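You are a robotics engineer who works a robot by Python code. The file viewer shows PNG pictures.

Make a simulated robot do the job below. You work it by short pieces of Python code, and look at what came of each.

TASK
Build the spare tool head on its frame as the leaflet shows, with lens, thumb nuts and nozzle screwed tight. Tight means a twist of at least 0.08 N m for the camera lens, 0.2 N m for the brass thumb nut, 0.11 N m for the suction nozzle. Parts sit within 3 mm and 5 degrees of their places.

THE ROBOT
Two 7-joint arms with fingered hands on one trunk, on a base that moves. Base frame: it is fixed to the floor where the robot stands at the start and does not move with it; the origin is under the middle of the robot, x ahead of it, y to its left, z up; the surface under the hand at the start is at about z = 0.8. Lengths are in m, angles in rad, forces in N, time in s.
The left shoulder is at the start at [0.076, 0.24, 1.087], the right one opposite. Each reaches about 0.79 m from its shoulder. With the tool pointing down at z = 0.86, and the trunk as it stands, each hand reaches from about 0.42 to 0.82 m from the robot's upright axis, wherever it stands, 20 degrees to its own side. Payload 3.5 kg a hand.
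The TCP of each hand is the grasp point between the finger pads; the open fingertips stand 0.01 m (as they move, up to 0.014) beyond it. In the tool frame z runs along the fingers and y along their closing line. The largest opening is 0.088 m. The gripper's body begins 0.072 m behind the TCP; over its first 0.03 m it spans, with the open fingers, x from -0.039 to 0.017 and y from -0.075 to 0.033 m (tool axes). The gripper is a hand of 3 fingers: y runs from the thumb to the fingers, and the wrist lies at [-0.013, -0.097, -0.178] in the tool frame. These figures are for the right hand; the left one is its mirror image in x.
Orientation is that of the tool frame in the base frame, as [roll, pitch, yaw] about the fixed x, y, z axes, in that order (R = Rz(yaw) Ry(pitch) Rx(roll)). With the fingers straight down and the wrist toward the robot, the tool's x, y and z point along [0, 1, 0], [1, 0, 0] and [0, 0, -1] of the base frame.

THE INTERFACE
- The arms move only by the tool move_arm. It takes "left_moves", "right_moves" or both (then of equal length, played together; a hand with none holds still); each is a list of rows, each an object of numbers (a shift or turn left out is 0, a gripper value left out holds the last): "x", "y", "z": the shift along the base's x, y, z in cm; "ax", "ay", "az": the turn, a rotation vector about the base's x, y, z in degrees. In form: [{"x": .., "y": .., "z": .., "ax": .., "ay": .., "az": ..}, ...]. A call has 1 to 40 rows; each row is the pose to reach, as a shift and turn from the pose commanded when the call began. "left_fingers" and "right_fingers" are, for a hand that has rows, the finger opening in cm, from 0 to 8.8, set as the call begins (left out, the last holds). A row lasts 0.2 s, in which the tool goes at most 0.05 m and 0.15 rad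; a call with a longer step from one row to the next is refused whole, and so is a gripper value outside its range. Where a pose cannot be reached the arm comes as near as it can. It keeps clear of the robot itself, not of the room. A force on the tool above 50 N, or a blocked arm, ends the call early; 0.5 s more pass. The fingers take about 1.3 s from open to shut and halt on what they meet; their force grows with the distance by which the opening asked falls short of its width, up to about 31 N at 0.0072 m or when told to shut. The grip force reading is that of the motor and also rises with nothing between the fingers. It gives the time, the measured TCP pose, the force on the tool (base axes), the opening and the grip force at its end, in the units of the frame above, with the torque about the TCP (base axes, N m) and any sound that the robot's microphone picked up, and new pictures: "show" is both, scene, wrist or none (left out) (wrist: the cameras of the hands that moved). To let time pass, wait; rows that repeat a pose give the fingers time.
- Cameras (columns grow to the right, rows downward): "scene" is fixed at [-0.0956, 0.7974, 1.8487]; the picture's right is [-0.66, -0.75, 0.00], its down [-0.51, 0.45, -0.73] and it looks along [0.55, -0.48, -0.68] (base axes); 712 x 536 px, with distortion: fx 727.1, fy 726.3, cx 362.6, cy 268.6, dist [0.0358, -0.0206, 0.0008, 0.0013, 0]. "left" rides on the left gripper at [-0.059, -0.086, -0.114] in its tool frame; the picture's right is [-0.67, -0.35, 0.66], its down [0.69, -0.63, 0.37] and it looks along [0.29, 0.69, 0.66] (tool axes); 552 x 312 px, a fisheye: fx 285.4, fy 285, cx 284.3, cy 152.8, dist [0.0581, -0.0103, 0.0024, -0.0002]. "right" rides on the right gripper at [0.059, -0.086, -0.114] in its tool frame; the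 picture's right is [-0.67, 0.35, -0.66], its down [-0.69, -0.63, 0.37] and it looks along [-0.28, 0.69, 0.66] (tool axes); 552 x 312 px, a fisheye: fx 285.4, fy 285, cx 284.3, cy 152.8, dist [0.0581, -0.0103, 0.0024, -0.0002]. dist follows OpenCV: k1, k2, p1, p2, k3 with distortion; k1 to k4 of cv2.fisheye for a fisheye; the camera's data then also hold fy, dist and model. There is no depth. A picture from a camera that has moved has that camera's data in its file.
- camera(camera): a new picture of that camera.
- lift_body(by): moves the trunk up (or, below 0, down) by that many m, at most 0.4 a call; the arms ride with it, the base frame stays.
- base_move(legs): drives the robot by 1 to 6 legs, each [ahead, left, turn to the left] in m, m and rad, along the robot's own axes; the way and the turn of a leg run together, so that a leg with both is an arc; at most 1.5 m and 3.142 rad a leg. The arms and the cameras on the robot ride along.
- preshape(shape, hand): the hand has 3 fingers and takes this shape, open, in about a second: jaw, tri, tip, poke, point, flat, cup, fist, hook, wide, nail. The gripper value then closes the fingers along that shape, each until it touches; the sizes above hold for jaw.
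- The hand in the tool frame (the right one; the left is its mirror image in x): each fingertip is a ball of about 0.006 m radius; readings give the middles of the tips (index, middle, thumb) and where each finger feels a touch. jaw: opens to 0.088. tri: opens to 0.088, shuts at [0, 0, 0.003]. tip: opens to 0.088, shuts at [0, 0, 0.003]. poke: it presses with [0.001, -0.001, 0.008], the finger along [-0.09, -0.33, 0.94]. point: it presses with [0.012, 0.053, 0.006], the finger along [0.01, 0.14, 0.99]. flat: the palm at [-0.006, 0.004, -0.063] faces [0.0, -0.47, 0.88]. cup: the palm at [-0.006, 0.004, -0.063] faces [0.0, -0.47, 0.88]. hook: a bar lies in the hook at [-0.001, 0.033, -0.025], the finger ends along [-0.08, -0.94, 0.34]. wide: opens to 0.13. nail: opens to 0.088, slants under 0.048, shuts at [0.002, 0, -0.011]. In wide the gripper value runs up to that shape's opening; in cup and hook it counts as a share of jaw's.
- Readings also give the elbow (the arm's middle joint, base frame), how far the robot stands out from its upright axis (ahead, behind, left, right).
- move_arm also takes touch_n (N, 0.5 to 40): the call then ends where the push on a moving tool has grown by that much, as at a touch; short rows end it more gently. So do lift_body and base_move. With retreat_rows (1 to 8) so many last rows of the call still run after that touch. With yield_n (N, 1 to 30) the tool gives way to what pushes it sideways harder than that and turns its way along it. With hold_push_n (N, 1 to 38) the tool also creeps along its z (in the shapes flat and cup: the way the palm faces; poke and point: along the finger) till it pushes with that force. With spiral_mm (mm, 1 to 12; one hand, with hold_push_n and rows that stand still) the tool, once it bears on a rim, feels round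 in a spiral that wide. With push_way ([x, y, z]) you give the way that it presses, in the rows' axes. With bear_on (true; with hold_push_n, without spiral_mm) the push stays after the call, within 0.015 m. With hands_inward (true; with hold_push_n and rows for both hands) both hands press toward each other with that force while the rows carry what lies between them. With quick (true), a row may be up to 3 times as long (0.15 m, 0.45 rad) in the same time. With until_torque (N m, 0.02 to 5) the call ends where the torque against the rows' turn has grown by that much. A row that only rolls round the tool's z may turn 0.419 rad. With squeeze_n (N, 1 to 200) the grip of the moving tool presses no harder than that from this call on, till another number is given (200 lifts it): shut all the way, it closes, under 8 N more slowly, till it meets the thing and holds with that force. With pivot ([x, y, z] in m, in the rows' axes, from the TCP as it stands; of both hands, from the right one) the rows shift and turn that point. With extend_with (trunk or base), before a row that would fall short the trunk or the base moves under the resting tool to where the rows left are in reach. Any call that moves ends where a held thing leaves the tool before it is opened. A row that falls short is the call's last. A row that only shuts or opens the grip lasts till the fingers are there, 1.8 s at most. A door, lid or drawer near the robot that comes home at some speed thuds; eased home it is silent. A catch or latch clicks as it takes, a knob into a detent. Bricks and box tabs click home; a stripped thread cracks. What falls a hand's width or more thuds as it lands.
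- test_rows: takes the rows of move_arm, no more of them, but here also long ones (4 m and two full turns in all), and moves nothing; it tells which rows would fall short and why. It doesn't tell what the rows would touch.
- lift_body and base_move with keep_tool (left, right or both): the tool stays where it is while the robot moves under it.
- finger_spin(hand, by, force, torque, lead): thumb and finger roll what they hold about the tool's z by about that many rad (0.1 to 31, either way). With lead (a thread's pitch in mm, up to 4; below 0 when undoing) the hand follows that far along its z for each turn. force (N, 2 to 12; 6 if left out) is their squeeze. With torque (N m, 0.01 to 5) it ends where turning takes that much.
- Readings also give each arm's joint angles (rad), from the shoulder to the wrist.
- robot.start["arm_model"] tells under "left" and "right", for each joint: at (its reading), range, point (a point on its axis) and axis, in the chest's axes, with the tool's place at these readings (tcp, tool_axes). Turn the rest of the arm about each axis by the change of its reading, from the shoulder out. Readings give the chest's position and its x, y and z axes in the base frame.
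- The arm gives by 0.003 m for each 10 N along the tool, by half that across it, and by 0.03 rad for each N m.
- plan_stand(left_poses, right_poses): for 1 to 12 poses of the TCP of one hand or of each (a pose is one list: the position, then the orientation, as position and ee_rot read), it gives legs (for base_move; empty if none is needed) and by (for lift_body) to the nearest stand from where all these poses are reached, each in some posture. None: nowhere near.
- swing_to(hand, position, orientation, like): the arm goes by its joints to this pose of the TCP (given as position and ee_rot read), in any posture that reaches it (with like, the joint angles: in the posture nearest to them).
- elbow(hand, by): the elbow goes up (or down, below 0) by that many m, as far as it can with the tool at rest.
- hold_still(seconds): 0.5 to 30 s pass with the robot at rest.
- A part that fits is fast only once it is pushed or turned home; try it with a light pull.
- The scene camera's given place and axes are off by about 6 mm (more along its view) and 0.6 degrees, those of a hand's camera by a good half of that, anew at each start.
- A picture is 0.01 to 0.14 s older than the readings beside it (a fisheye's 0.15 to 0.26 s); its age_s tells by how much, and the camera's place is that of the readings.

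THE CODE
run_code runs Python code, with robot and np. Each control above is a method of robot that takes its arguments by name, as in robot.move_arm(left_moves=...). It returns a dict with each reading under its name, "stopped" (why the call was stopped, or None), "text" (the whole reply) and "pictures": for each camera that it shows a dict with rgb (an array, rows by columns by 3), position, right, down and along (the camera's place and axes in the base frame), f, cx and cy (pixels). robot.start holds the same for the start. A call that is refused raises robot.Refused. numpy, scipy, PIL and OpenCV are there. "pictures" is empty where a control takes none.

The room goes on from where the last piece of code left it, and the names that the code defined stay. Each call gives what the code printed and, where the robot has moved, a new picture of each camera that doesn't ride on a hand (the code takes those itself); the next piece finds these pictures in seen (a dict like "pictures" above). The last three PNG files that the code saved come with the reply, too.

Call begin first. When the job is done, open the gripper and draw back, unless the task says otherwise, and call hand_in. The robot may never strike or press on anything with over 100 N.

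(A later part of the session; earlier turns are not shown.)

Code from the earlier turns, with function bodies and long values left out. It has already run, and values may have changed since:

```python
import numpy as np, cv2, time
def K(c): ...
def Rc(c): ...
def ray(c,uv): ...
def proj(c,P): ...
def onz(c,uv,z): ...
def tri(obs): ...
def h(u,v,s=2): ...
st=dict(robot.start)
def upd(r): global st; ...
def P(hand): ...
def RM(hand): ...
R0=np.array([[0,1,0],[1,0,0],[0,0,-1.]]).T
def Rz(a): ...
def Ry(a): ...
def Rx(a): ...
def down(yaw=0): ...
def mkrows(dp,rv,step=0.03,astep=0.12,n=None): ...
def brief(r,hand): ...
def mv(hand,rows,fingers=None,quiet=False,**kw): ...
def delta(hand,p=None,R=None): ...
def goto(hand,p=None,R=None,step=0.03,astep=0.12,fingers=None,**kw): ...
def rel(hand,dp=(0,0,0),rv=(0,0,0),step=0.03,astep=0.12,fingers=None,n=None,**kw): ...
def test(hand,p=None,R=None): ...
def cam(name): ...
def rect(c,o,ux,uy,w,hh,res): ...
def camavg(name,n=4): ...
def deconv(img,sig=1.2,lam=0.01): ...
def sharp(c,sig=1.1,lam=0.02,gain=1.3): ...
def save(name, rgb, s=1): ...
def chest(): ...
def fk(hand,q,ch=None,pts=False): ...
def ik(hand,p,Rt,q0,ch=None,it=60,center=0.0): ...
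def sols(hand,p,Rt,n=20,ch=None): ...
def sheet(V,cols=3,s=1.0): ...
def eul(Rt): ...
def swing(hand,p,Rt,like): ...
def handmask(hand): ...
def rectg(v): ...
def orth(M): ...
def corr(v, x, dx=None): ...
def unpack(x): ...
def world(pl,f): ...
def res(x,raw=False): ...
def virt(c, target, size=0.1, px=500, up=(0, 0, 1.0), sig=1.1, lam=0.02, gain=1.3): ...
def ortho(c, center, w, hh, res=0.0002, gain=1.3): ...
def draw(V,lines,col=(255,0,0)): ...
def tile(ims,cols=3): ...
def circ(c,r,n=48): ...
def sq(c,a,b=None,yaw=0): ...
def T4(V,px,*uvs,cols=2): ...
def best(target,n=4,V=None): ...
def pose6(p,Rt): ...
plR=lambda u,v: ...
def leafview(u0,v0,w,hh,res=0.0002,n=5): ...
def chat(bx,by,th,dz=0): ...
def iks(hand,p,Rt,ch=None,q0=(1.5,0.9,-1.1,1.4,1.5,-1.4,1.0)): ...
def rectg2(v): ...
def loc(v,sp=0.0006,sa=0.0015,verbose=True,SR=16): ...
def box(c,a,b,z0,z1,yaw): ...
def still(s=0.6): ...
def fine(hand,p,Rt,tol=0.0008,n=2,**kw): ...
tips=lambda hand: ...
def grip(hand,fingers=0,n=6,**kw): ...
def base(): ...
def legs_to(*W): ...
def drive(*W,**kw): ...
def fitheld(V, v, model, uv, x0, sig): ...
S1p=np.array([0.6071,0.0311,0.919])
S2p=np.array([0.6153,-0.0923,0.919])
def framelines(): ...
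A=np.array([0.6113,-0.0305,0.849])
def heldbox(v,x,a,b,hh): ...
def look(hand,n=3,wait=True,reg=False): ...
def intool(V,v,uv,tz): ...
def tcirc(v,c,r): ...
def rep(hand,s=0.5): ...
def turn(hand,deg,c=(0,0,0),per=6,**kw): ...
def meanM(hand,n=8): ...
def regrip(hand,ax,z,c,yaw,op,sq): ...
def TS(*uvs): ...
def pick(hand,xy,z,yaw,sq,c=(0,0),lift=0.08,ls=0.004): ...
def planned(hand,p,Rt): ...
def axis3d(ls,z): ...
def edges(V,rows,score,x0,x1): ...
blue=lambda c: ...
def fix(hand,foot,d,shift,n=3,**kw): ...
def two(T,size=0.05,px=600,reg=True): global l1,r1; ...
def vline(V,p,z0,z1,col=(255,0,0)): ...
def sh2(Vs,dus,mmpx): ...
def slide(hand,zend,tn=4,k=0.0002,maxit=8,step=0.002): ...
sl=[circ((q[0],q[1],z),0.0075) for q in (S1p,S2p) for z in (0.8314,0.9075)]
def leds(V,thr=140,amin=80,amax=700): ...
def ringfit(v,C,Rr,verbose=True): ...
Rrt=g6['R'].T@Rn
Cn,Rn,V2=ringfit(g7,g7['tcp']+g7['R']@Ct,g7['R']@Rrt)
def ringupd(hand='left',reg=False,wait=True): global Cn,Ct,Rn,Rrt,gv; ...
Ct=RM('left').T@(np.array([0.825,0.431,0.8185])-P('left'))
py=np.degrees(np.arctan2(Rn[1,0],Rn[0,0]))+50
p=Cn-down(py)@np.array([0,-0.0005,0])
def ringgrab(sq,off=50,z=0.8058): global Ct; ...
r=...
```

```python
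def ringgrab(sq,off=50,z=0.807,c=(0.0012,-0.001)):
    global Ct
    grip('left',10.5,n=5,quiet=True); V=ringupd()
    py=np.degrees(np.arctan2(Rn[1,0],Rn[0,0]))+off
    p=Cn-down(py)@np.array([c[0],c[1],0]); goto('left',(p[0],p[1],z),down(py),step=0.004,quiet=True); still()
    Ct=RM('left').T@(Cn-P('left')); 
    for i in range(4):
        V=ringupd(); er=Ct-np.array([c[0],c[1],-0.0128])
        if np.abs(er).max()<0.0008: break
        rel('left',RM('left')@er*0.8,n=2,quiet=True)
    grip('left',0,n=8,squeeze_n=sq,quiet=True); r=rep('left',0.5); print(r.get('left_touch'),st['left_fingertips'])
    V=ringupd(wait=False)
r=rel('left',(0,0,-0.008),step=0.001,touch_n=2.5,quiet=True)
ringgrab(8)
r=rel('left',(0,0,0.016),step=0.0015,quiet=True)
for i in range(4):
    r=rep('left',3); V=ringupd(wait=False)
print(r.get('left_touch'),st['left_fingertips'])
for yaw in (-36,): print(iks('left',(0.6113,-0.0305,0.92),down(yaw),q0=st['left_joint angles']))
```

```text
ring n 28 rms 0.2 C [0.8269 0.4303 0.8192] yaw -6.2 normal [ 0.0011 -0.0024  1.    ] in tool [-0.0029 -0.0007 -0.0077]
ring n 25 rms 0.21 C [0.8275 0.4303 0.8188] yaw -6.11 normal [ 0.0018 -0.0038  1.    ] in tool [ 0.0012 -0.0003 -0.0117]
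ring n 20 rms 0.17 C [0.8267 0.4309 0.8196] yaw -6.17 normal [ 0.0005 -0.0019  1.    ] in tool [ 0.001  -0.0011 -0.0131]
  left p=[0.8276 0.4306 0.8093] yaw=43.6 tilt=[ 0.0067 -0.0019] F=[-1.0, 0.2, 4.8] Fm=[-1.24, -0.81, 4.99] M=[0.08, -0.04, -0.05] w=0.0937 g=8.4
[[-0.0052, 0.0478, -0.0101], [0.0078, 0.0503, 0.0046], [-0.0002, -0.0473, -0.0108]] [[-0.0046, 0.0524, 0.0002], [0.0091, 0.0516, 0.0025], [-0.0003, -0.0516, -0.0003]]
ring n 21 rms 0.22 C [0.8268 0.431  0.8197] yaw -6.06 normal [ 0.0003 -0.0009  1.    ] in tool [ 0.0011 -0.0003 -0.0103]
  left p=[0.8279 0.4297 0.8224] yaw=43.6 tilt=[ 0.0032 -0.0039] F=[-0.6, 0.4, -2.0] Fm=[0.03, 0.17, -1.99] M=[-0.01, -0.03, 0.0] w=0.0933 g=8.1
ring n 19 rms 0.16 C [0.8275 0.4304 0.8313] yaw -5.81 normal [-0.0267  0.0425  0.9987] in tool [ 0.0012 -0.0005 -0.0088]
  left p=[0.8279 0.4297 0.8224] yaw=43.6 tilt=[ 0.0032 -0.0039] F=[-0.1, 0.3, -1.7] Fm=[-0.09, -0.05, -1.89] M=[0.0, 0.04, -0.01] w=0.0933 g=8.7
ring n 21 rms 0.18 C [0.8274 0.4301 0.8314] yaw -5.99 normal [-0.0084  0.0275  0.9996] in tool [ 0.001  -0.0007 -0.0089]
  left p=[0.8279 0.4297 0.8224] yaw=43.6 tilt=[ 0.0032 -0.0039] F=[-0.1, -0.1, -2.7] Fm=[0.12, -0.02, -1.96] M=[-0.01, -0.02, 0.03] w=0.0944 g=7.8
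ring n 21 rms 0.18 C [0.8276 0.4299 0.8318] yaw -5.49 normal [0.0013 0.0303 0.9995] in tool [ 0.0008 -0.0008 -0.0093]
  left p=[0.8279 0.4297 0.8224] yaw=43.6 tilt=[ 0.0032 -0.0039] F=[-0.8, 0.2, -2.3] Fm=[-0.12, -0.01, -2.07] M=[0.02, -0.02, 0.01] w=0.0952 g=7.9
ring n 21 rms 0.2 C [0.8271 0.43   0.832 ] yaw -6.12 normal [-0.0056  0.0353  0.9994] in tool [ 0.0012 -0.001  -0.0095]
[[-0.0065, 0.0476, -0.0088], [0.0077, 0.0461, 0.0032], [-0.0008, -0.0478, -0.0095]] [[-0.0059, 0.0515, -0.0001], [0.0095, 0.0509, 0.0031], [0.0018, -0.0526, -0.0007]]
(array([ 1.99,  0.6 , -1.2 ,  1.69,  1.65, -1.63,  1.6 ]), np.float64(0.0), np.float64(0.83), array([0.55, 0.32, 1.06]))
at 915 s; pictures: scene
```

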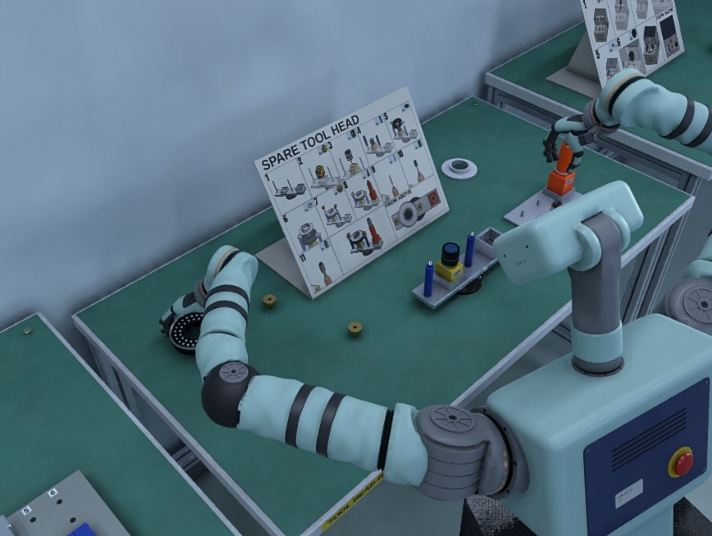

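```python
r=goto('left',(0.68,0.335,0.823),down(-10),step=0.012,astep=0.06); rep('left')
V=ringupd(wait=False); print(st['left_joint angles'],st['left_elbow'])
save('f.png',V['rgb'])
```

```text
[919.0] left p=[0.6805 0.3371 0.8242] yaw=-9.7 zax=[ 0.0029  0.0076 -1.    ] F=[0.3, 0.4, -2.2] M=[-0.03, 0.03, 0.01] w=0.096 g=8.5 stop=None
   > left_touch: [[-0.0051, 0.0473, -0.0083], [0.0083, 0.0464, 0.0029], [0.0005, -0.0479, -0.0087]]
   > left joints allow a turn about the tool's z of: [2.094, -1.047]
  left p=[0.6807 0.3371 0.8242] yaw=-9.6 tilt=[0.0016 0.0058] F=[0.9, 0.2, -2.4] Fm=[-0.15, -0.3, -2.33] M=[0.01, 0.01, 0.01] w=0.096 g=8.1
ring n 23 rms 0.48 C [0.6805 0.3388 0.8323] yaw -58.97 normal [0.0229 0.072  0.9971] in tool [ 0.0016 -0.0004 -0.0088]
[1.471, 1.595, -1.178, 2.14, 1.396, -1.23, 1.459] [0.426, 0.6, 1.0511]
at 919 s; pictures: scene, f.png
```

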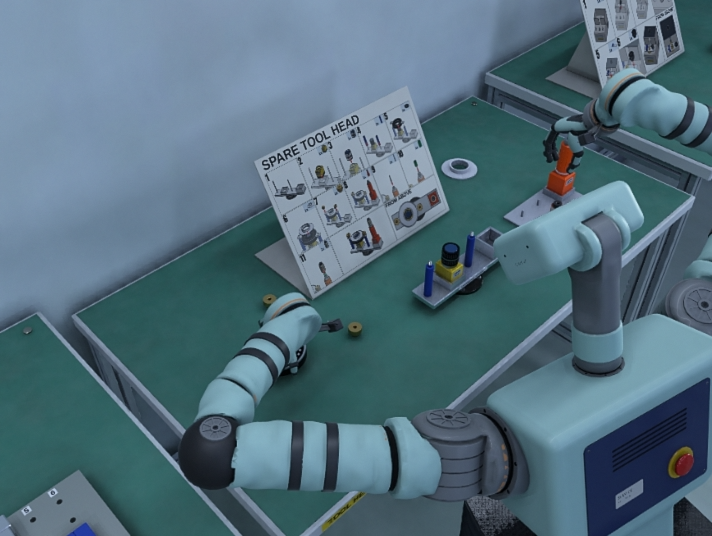

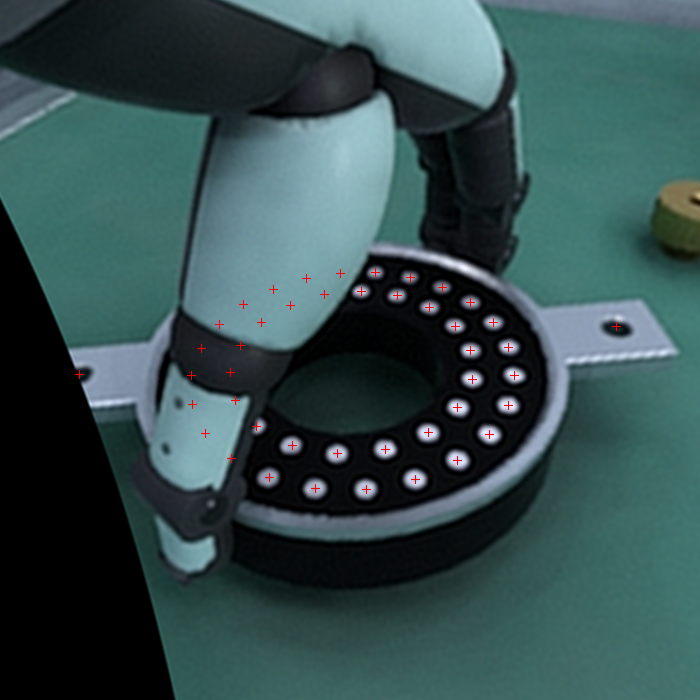

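```python
r=rel('left',(0,0,-0.016),step=0.001,touch_n=2.8,quiet=True); rep('left')
grip('left',10.5,n=5,quiet=True)
Rob=Rz(35)@Ry(-15)@R0; pob=np.array([0.60,-0.20,0.975])
pc=planned('right',pob,Rob); print(pc['position'],proj(pc,[S1p,S2p,A+[0,0,0.08]])); print(iks('right',pob,Rob,q0=st['right_joint angles']))
goto('right',pob,Rob,fingers=1.0); print(st['right_joint angles'],st['right_elbow'])
r1=look('right',reg=True)
save('f.png',draw(virt(r1,A+[0,0,0.06],0.2,800),sl+[[S1p],[S2p]])['rgb'])
```

```text
left p=[0.6808 0.3373 0.81  ] yaw=-9.6 tilt=[0.0045 0.0053] F=[-0.8, 0.2, -0.2] Fm=[0.13, -0.14, 0.02] M=[0.01, -0.12, 0.05] w=0.096 g=8.3
[ 0.474  -0.2162  1.0626] [[136.3371  10.5863]
 [176.0489 108.1784]
 [158.6292  45.2591]]
(array([ 1.35,  1.62, -0.68,  1.89,  2.19, -1.03,  0.13]), np.float64(0.0), np.float64(0.62), array([ 0.24, -0.4 ,  1.06]))
[927.8] right p=[ 0.6011 -0.1977  0.9752] yaw=35.2 zax=[ 0.2132  0.1465 -0.966 ] F=[-0.1, -0.3, -1.0] M=[0.02, 0.01, 0.02] w=0.0099 g=0.0 stop=None
   > right joints allow a turn about the tool's z of: [1.92, -1.047]
[1.63, 1.702, -1.037, 1.918, 2.246, -0.906, 0.049] [0.2233, -0.3952, 1.0866]
loc n 85 d mm/mrad [-0.7 -0.8 -0.6  1.3  0.9 -0.4] rms 0.08000000000000002
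at 928 s; pictures: scene, f.png
```

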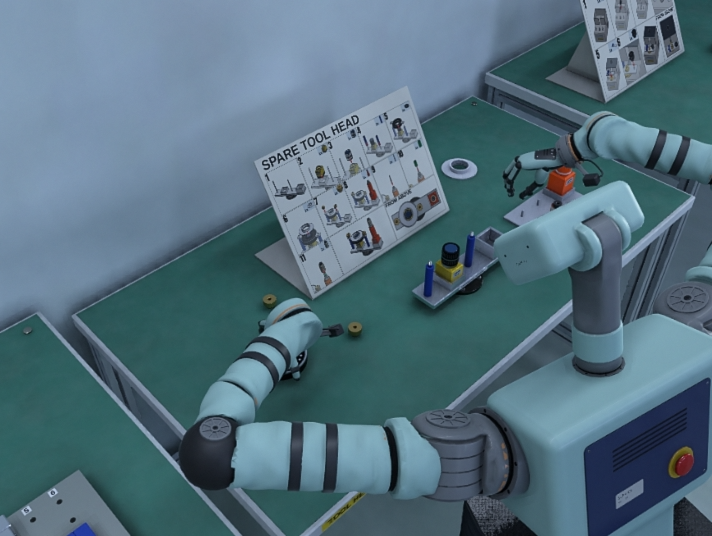

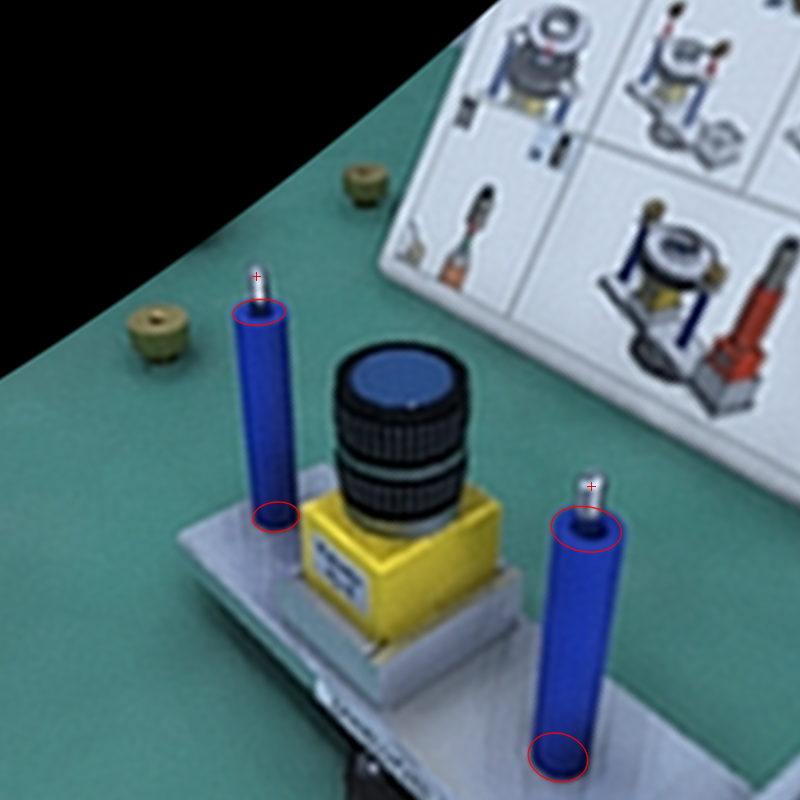

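```python
ringgrab(8,c=(0.0,-0.001))
r=rel('left',(0,0,0.016),step=0.0015,quiet=True); rep('left',2); V=ringupd(wait=False)
MID=np.array([0.6113,-0.0306,0.0]); TY=-86.15
def ringtarget(z):
    Rr=Rz(TY); Rt=Rr@Rrt.T; return np.array([MID[0],MID[1],z])-Rt@Ct,Rt
if Ct[2]<-0.0075 and Rn[2,2]>0.997:
    goto('left',(0.68,0.30,0.955),None,step=0.014,quiet=True)
    p,Rt=ringtarget(0.960); r=goto('left',p,Rt,step=0.016,astep=0.06); rep('left')
    V=ringupd(reg=True,wait=False)
    r1=look('right',wait=False,reg=True); C2_,R2_,V2=ringfit(r1,Cn,Rn)
    save('f.png',tile([draw(V,[[S1p],[S2p]],(0,255,255)),draw(V2,[[S1p],[S2p]],(0,255,255))],2))
```

```text
ring n 27 rms 0.35 C [0.6809 0.3376 0.8191] yaw -59.04 normal [-0.0058 -0.0002  1.    ] in tool [ 0.0015 -0.0006 -0.0087]
ring n 26 rms 0.45 C [0.68   0.3381 0.8195] yaw -58.98 normal [-0.0053 -0.003   1.    ] in tool [ 0.0002 -0.0012 -0.0124]
  left p=[0.6811 0.3374 0.8092] yaw=-9.5 tilt=[ 0.0045 -0.0008] F=[-1.2, 1.1, 4.3] Fm=[-1.32, 0.91, 4.34] M=[0.01, -0.26, 0.05] w=0.0956 g=8.0
[[-0.005, 0.0473, -0.0113], [0.0085, 0.0511, 0.0059], [-0.0005, -0.0468, -0.0113]] [[-0.0052, 0.054, -0.0007], [0.0097, 0.0523, 0.0035], [0.0, -0.0507, 0.0]]
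ring n 24 rms 0.3 C [0.6816 0.3367 0.8189] yaw -58.22 normal [-0.004   0.0008  1.    ] in tool [ 0.0001  0.0007 -0.0105]
  left p=[0.681  0.3348 0.8228] yaw=-9.6 tilt=[-0.0034  0.0016] F=[0.8, -0.5, -2.3] Fm=[0.09, -0.37, -2.01] M=[0.01, -0.01, 0.03] w=0.0952 g=8.4
ring n 24 rms 0.24 C [0.6822 0.3351 0.8323] yaw -58.48 normal [0.0045 0.0131 0.9999] in tool [ 0.0001  0.0005 -0.0096]
[947.0] left p=[ 0.6093 -0.0309  0.9488] yaw=-37.1 zax=[ 0.0062  0.0091 -0.9999] F=[-0.5, 0.1, -1.2] M=[0.0, -0.01, -0.01] w=0.0949 g=7.6 stop=None
   > left_touch: [[-0.0047, 0.0485, -0.0085], [0.0081, 0.0485, 0.0021], [0.0, -0.0467, -0.0093]]
   > left joints allow a turn about the tool's z of: [2.094, -1.396]
  left p=[ 0.6094 -0.0302  0.9499] yaw=-37.1 tilt=[0.0062 0.0091] F=[0.5, 0.8, -1.7] Fm=[0.26, -0.12, -2.0] M=[0.0, 0.02, 0.01] w=0.0949 g=7.8
loc n 23 d mm/mrad [-0.2 -0.1 -0.1  0.8  0.  -0.8] rms 0.06999999999999999
ring n 21 rms 0.25 C [ 0.6093 -0.0307  0.9581] yaw -86.11 normal [0.008  0.0238 0.9997] in tool [ 0.0004 -0.0001 -0.0089]
loc n 67 d mm/mrad [-0.4 -0.3 -0.7  2.6  1.2 -0.9] rms 0.082
ring n 35 rms 0.37 C [ 0.6105 -0.0292  0.959 ] yaw -86.12 normal [0.015  0.0235 0.9996] in tool [0.1332 0.0984 0.0423]
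at 947 s; pictures: scene, f.png
```

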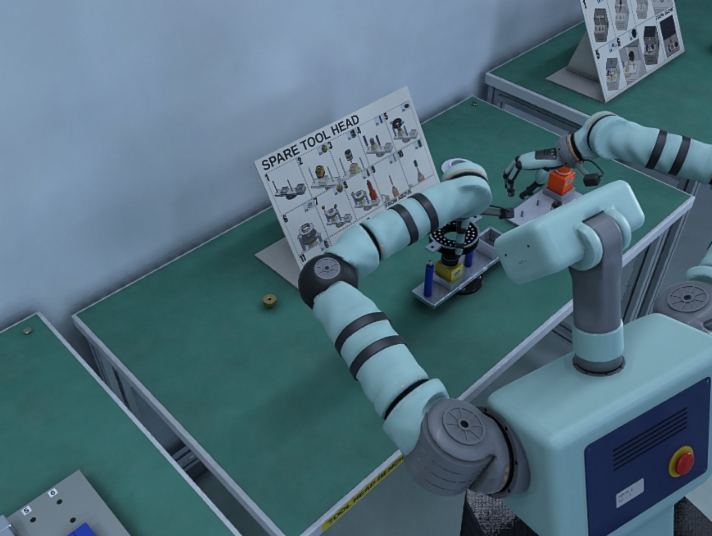

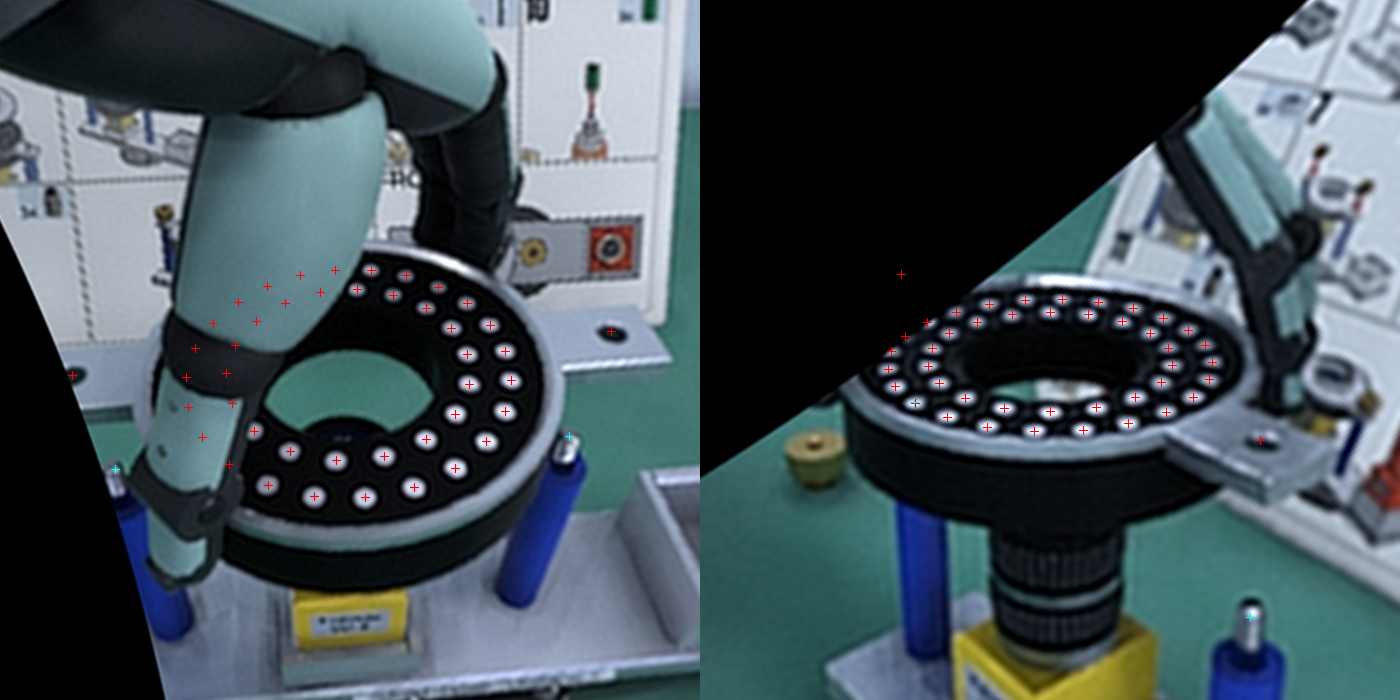

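```python
def ringboth():
    global r1,C2_,R2_
    V=ringupd(reg=True); r1=look('right',2,wait=False,reg=True); C2_,R2_,V2=ringfit(r1,Cn,Rn)
    l=[[S1p,S1p+[0,0,0.02]],[S2p,S2p+[0,0,0.02]]]
    return [draw(V,l,(0,255,255)),draw(V2,l,(0,255,255))]
fix('left',Cn,np.array([0.011,0.022,1.]),(0.0008,-0.0005,-0.027),n=8)
o=ringboth()
o+=[vline(virt(v,S2p+[0,0,0.004],0.05,700),S2p,0.9,0.94) for v in (gv,r1)]
save('f.png',tile(o,2))
```

```text
loc n 27 d mm/mrad [ 0.2 -0.2 -0.1 -1.1  0.6  0. ] rms 0.066
ring n 23 rms 0.22 C [ 0.6095 -0.0298  0.9324] yaw -86.0 normal [-0.0178 -0.0296  0.9994] in tool [-0.     -0.     -0.0089]
loc n 74 d mm/mrad [-0.3 -0.4 -0.7  1.8  0.9 -0.8] rms 0.08600000000000001
ring n 38 rms 0.3 C [ 0.6104 -0.0286  0.933 ] yaw -86.16 normal [-0.012  -0.0284  0.9995] in tool [0.1338 0.0919 0.0675]
at 950 s; pictures: scene, f.png
```

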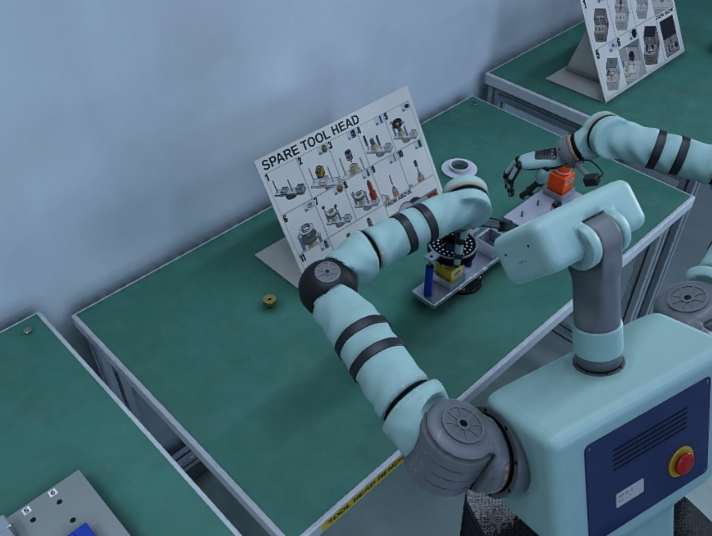

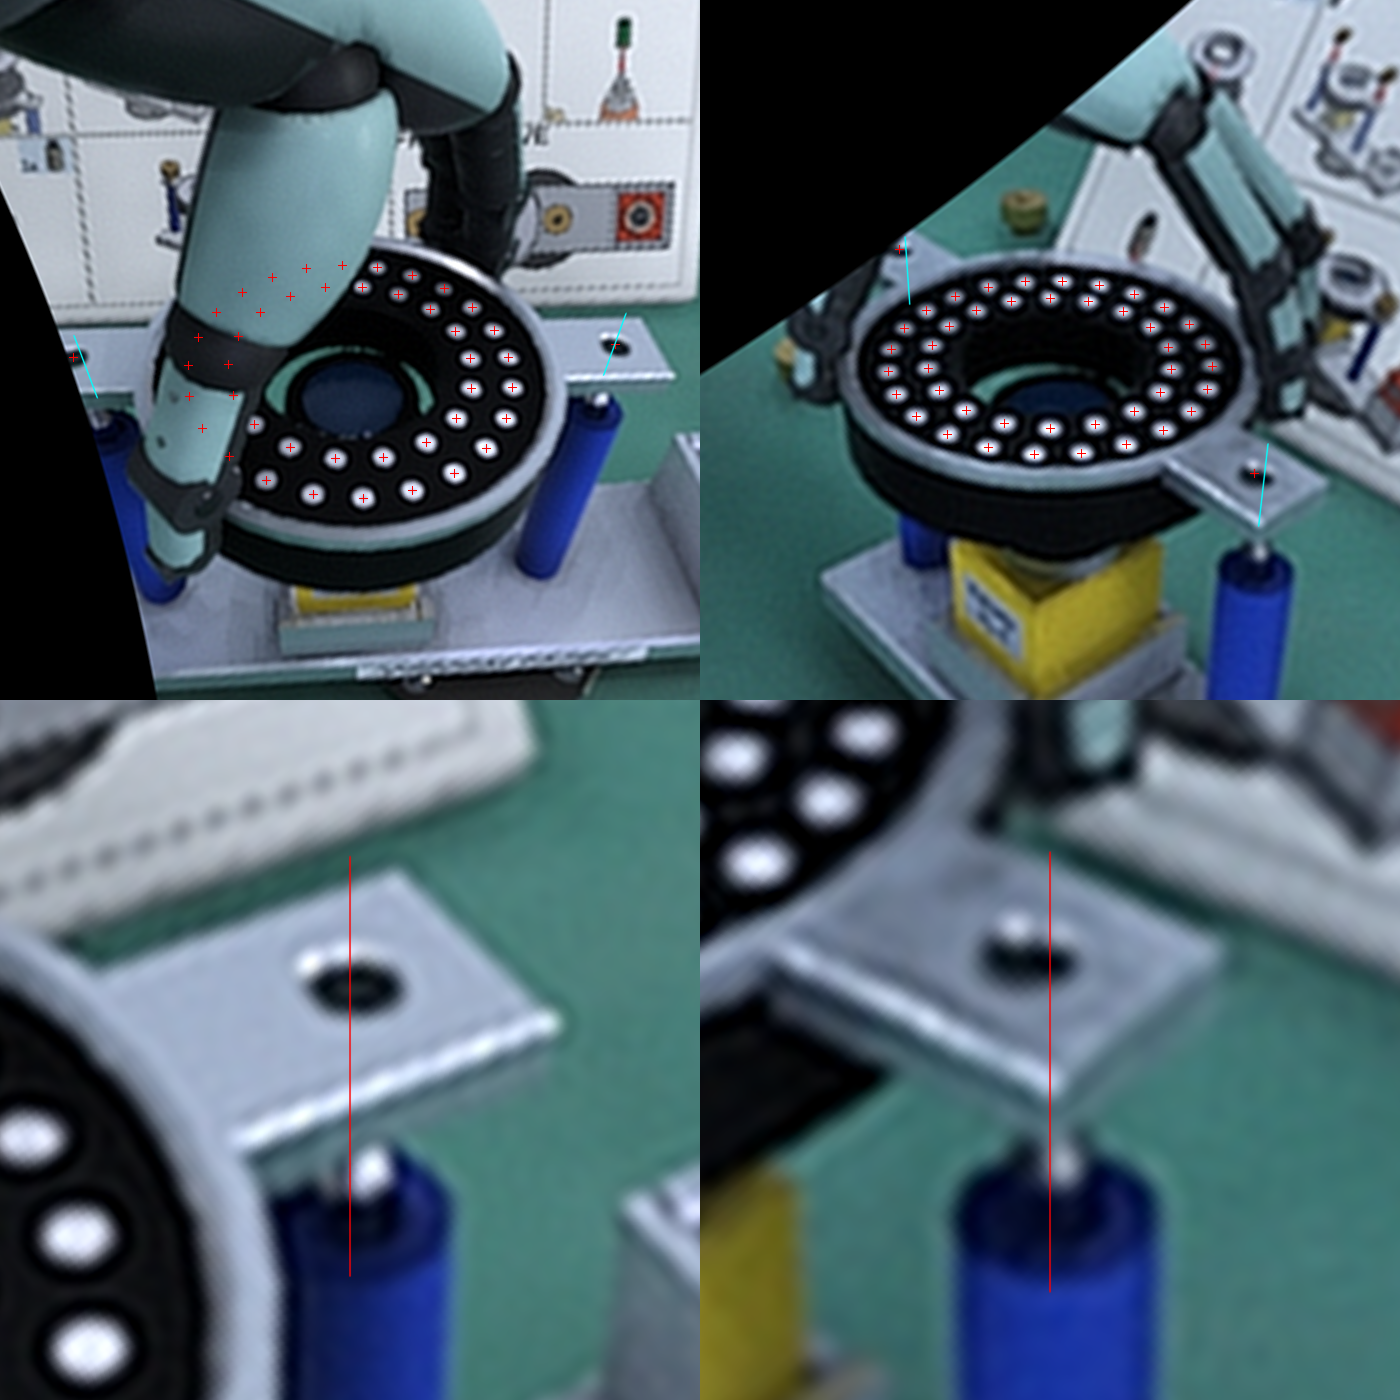

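```python
s=sh2(o[2:],[3,27],50/700); print(s)
fix('left',Cn,np.array([-0.008,-0.016,1.]),s+[0,0,-0.002],n=3)
o=ringboth()
o+=[vline(virt(v,S2p+[0,0,0.004],0.05,700),S2p,0.9,0.94) for v in (gv,r1)]
save('f.png',tile(o,2))
```

```text
[ 0.0017 -0.0011  0.    ]
loc n 28 d mm/mrad [ 0.3  0.1 -0.5 -0.2  1.   0.1] rms 0.07600000000000001
ring n 23 rms 0.29 C [ 0.6122 -0.0312  0.9303] yaw -85.83 normal [-0.0101 -0.0117  0.9999] in tool [-0.0001  0.     -0.0088]
loc n 74 d mm/mrad [-0.4 -0.3 -0.8  2.7  1.3 -0.9] rms 0.08000000000000002
ring n 40 rms 0.28 C [ 0.6131 -0.0298  0.931 ] yaw -85.99 normal [-0.0038 -0.0123  0.9999] in tool [0.1313 0.093  0.0698]
at 952 s; pictures: scene, f.png
```

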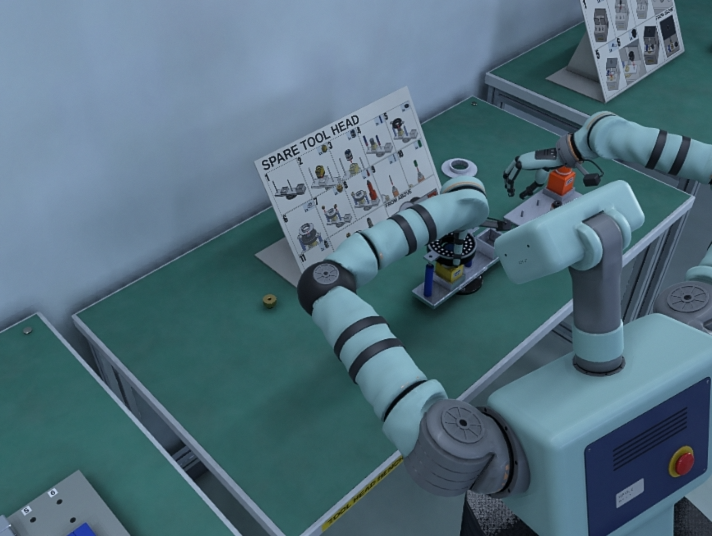

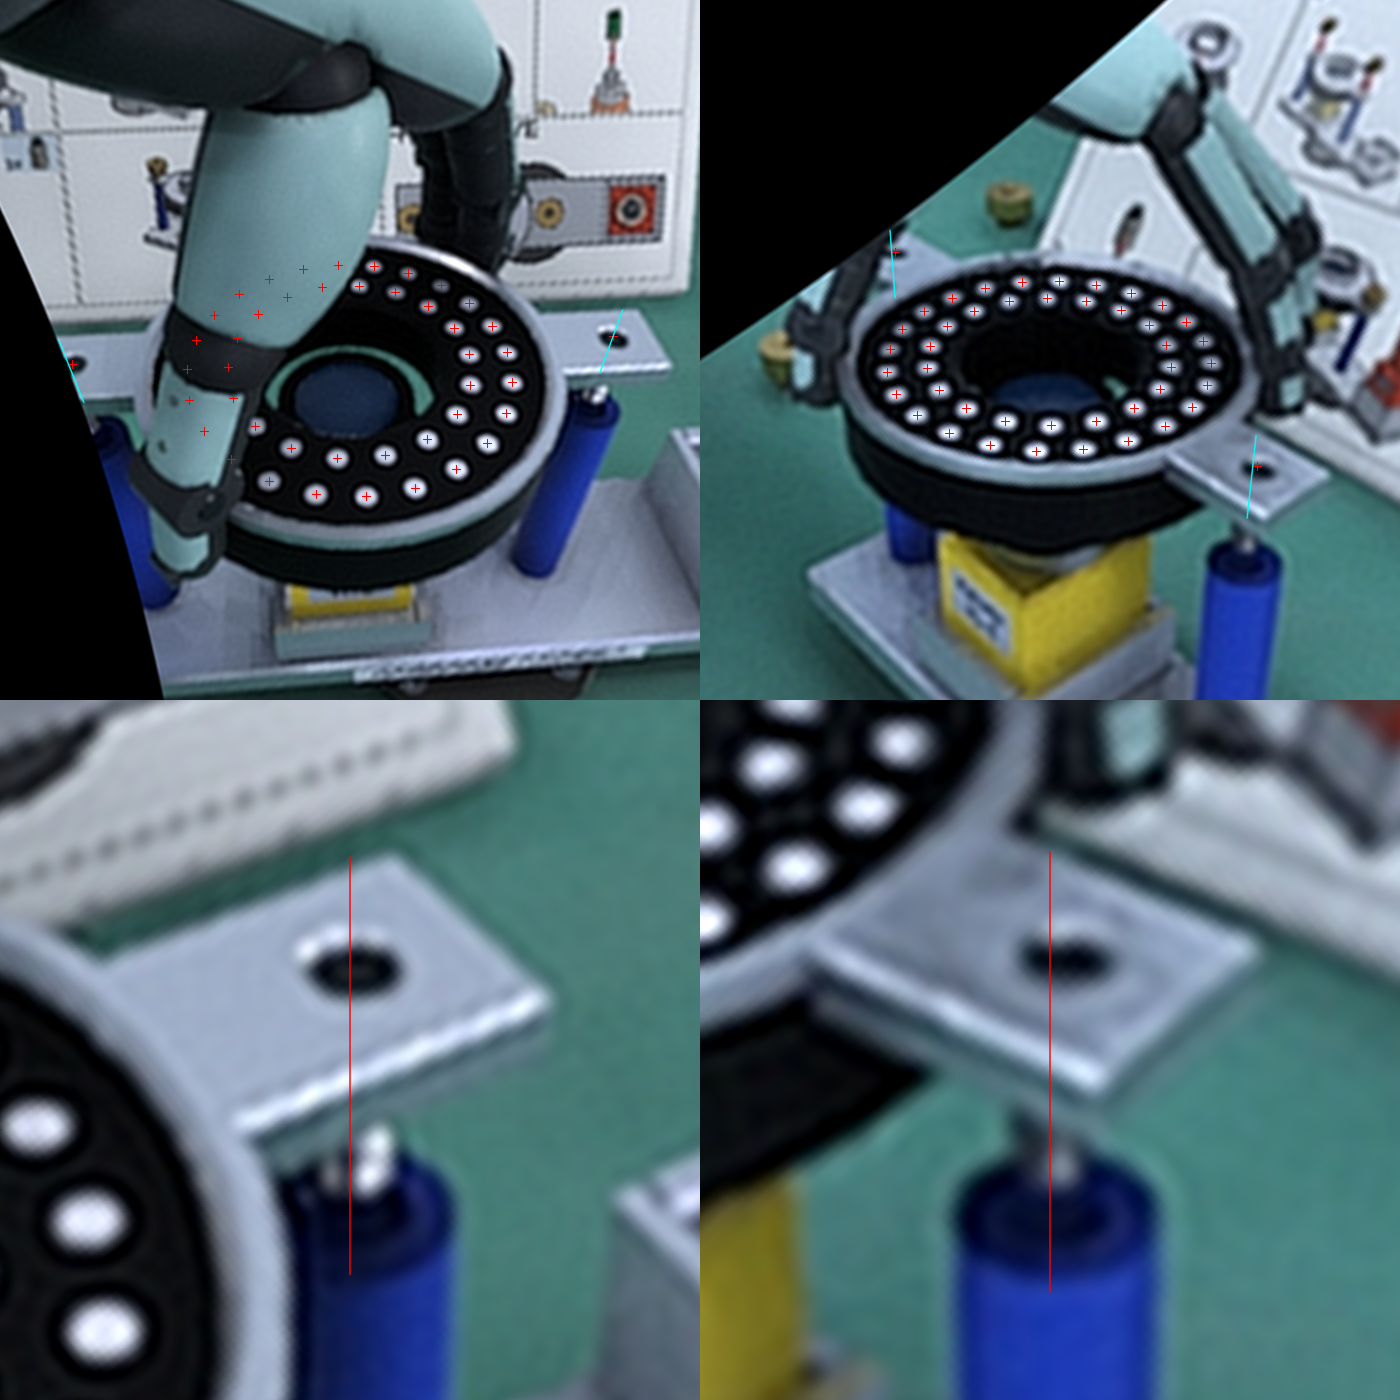

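```python
s=sh2(o[2:],[3,-11],50/700); print(s)
rel('left',s+[0,0,-0.001],n=2,quiet=True)
r=rel('left',(0,0,-0.022),step=0.001,touch_n=3); rep('left')
o=ringboth()
o+=[vline(virt(v,S2p+[0,0,0.004],0.05,700),S2p,0.9,0.94) for v in (gv,r1)]
save('f.png',tile(o,2))
```

```text
[-0.0009  0.0003  0.    ]
[953.8] left p=[ 0.6099 -0.0307  0.9162] yaw=-37.0 zax=[ 0.0134  0.0187 -0.9997] F=[1.6, 0.5, -2.2] M=[-0.01, 0.02, 0.01] w=0.0947 g=7.5 stop=stopped in row 6 (left hand): the force on the tool changed by as much as was asked; the commanded pose now lies on the row's line, as far along as the tool got
   > left_touch: [[-0.0044, 0.0478, -0.0084], [0.0078, 0.0484, 0.0033], [-0.0001, -0.047, -0.0087]]
   > left joints allow a turn about the tool's z of: [2.094, -1.222]
   > stopped in row 6 (left hand): the force on the tool changed by as much as was asked; the commanded pose now lies on the row's line, as far along as the tool got
  left p=[ 0.6099 -0.0307  0.9163] yaw=-37.0 tilt=[0.0134 0.0187] F=[0.2, 0.6, -3.6] Fm=[0.91, 0.77, -2.21] M=[0.02, 0.03, 0.03] w=0.0947 g=8.0
loc n 29 d mm/mrad [ 0.9 -0.1 -0.1  0.7  0.4 -0.4] rms 0.08800000000000001
ring n 22 rms 0.25 C [ 0.611  -0.0307  0.9247] yaw -86.11 normal [-0.0062 -0.0073  1.    ] in tool [ 0.0004 -0.     -0.0087]
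loc n 75 d mm/mrad [-0.3 -0.4 -0.7  2.   0.9 -0.8] rms 0.08000000000000002
ring n 41 rms 0.27 C [ 0.6119 -0.0297  0.9255] yaw -86.15 normal [ 0.0004 -0.0085  1.    ] in tool [0.1321 0.0905 0.0748]
at 955 s; pictures: scene, f.png
```

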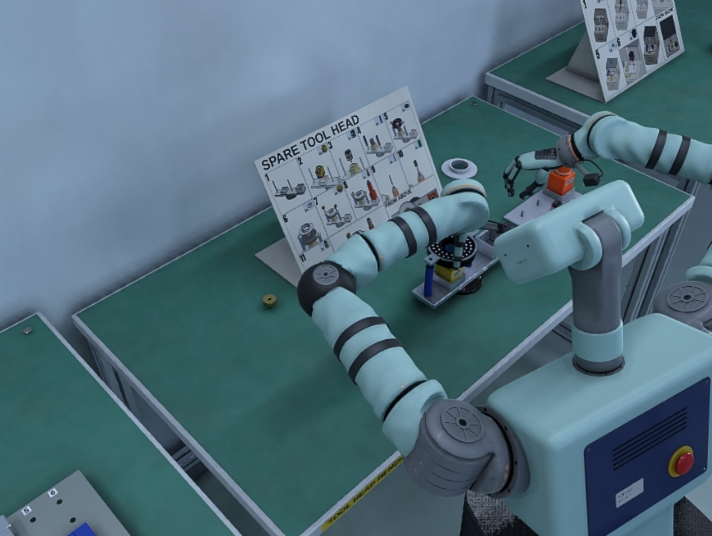

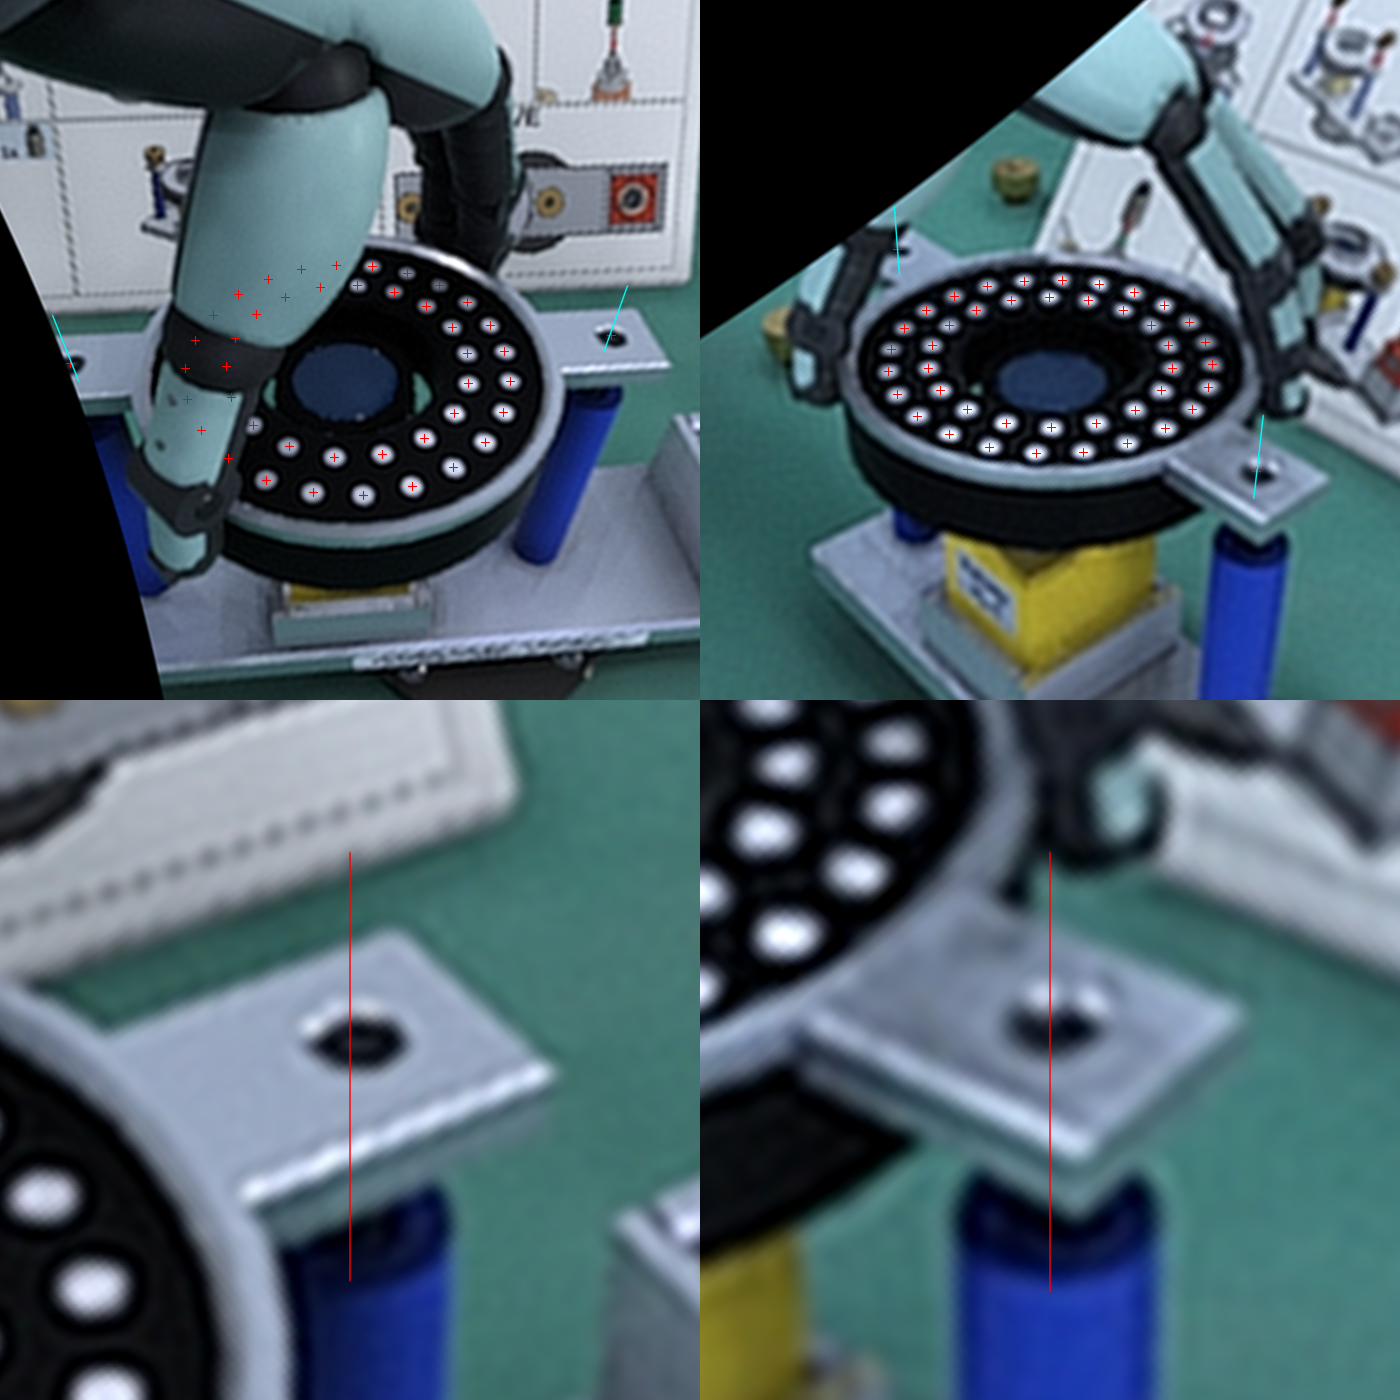

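```python
rel('left',(0.0003,0.0002,0),quiet=True)
r=rel('left',(0,0,-0.018),step=0.001,touch_n=5); rep('left')
o=ringboth()
o+=[vline(virt(v,S2p+[0,0,0.004],0.05,700),S2p,0.9,0.94) for v in (gv,r1)]
save('f.png',tile(o,2))
```

```text
[959.2] left p=[ 0.6103 -0.0303  0.9037] yaw=-37.0 zax=[ 0.0163  0.019  -0.9997] F=[0.5, -0.9, 0.8] M=[-0.02, 0.0, -0.01] w=0.0947 g=7.9 stop=stopped in row 17 (left hand): the force on the tool changed by as much as was asked; the commanded pose now lies on the row's line, as far along as the tool got
   > left_touch: [[-0.0053, 0.0479, -0.0087], [0.0091, 0.0478, 0.0027], [0.0006, -0.047, -0.0088]]
   > left joints allow a turn about the tool's z of: [2.094, -1.222]
   > stopped in row 17 (left hand): the force on the tool changed by as much as was asked; the commanded pose now lies on the row's line, as far along as the tool got
  left p=[ 0.6103 -0.0303  0.9037] yaw=-37.0 tilt=[0.0163 0.019 ] F=[0.2, 0.0, 0.6] Fm=[0.3, -0.14, 0.78] M=[-0.02, 0.01, 0.0] w=0.0947 g=7.7
loc n 30 d mm/mrad [ 0.2 -0.4 -0.3 -0.4  0.9 -0.6] rms 0.07600000000000001
ring n 21 rms 0.26 C [ 0.6114 -0.0304  0.9123] yaw -86.08 normal [-0.0003  0.0033  1.    ] in tool [ 0.0006  0.0001 -0.0088]
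loc n 77 d mm/mrad [-0.3 -0.3 -0.8  2.7  1.3 -0.9] rms 0.07800000000000001
ring n 35 rms 0.27 C [ 0.6121 -0.0292  0.9132] yaw -86.13 normal [0.0057 0.0006 1.    ] in tool [0.1322 0.0879 0.0869]
at 960 s; pictures: scene, f.png
```

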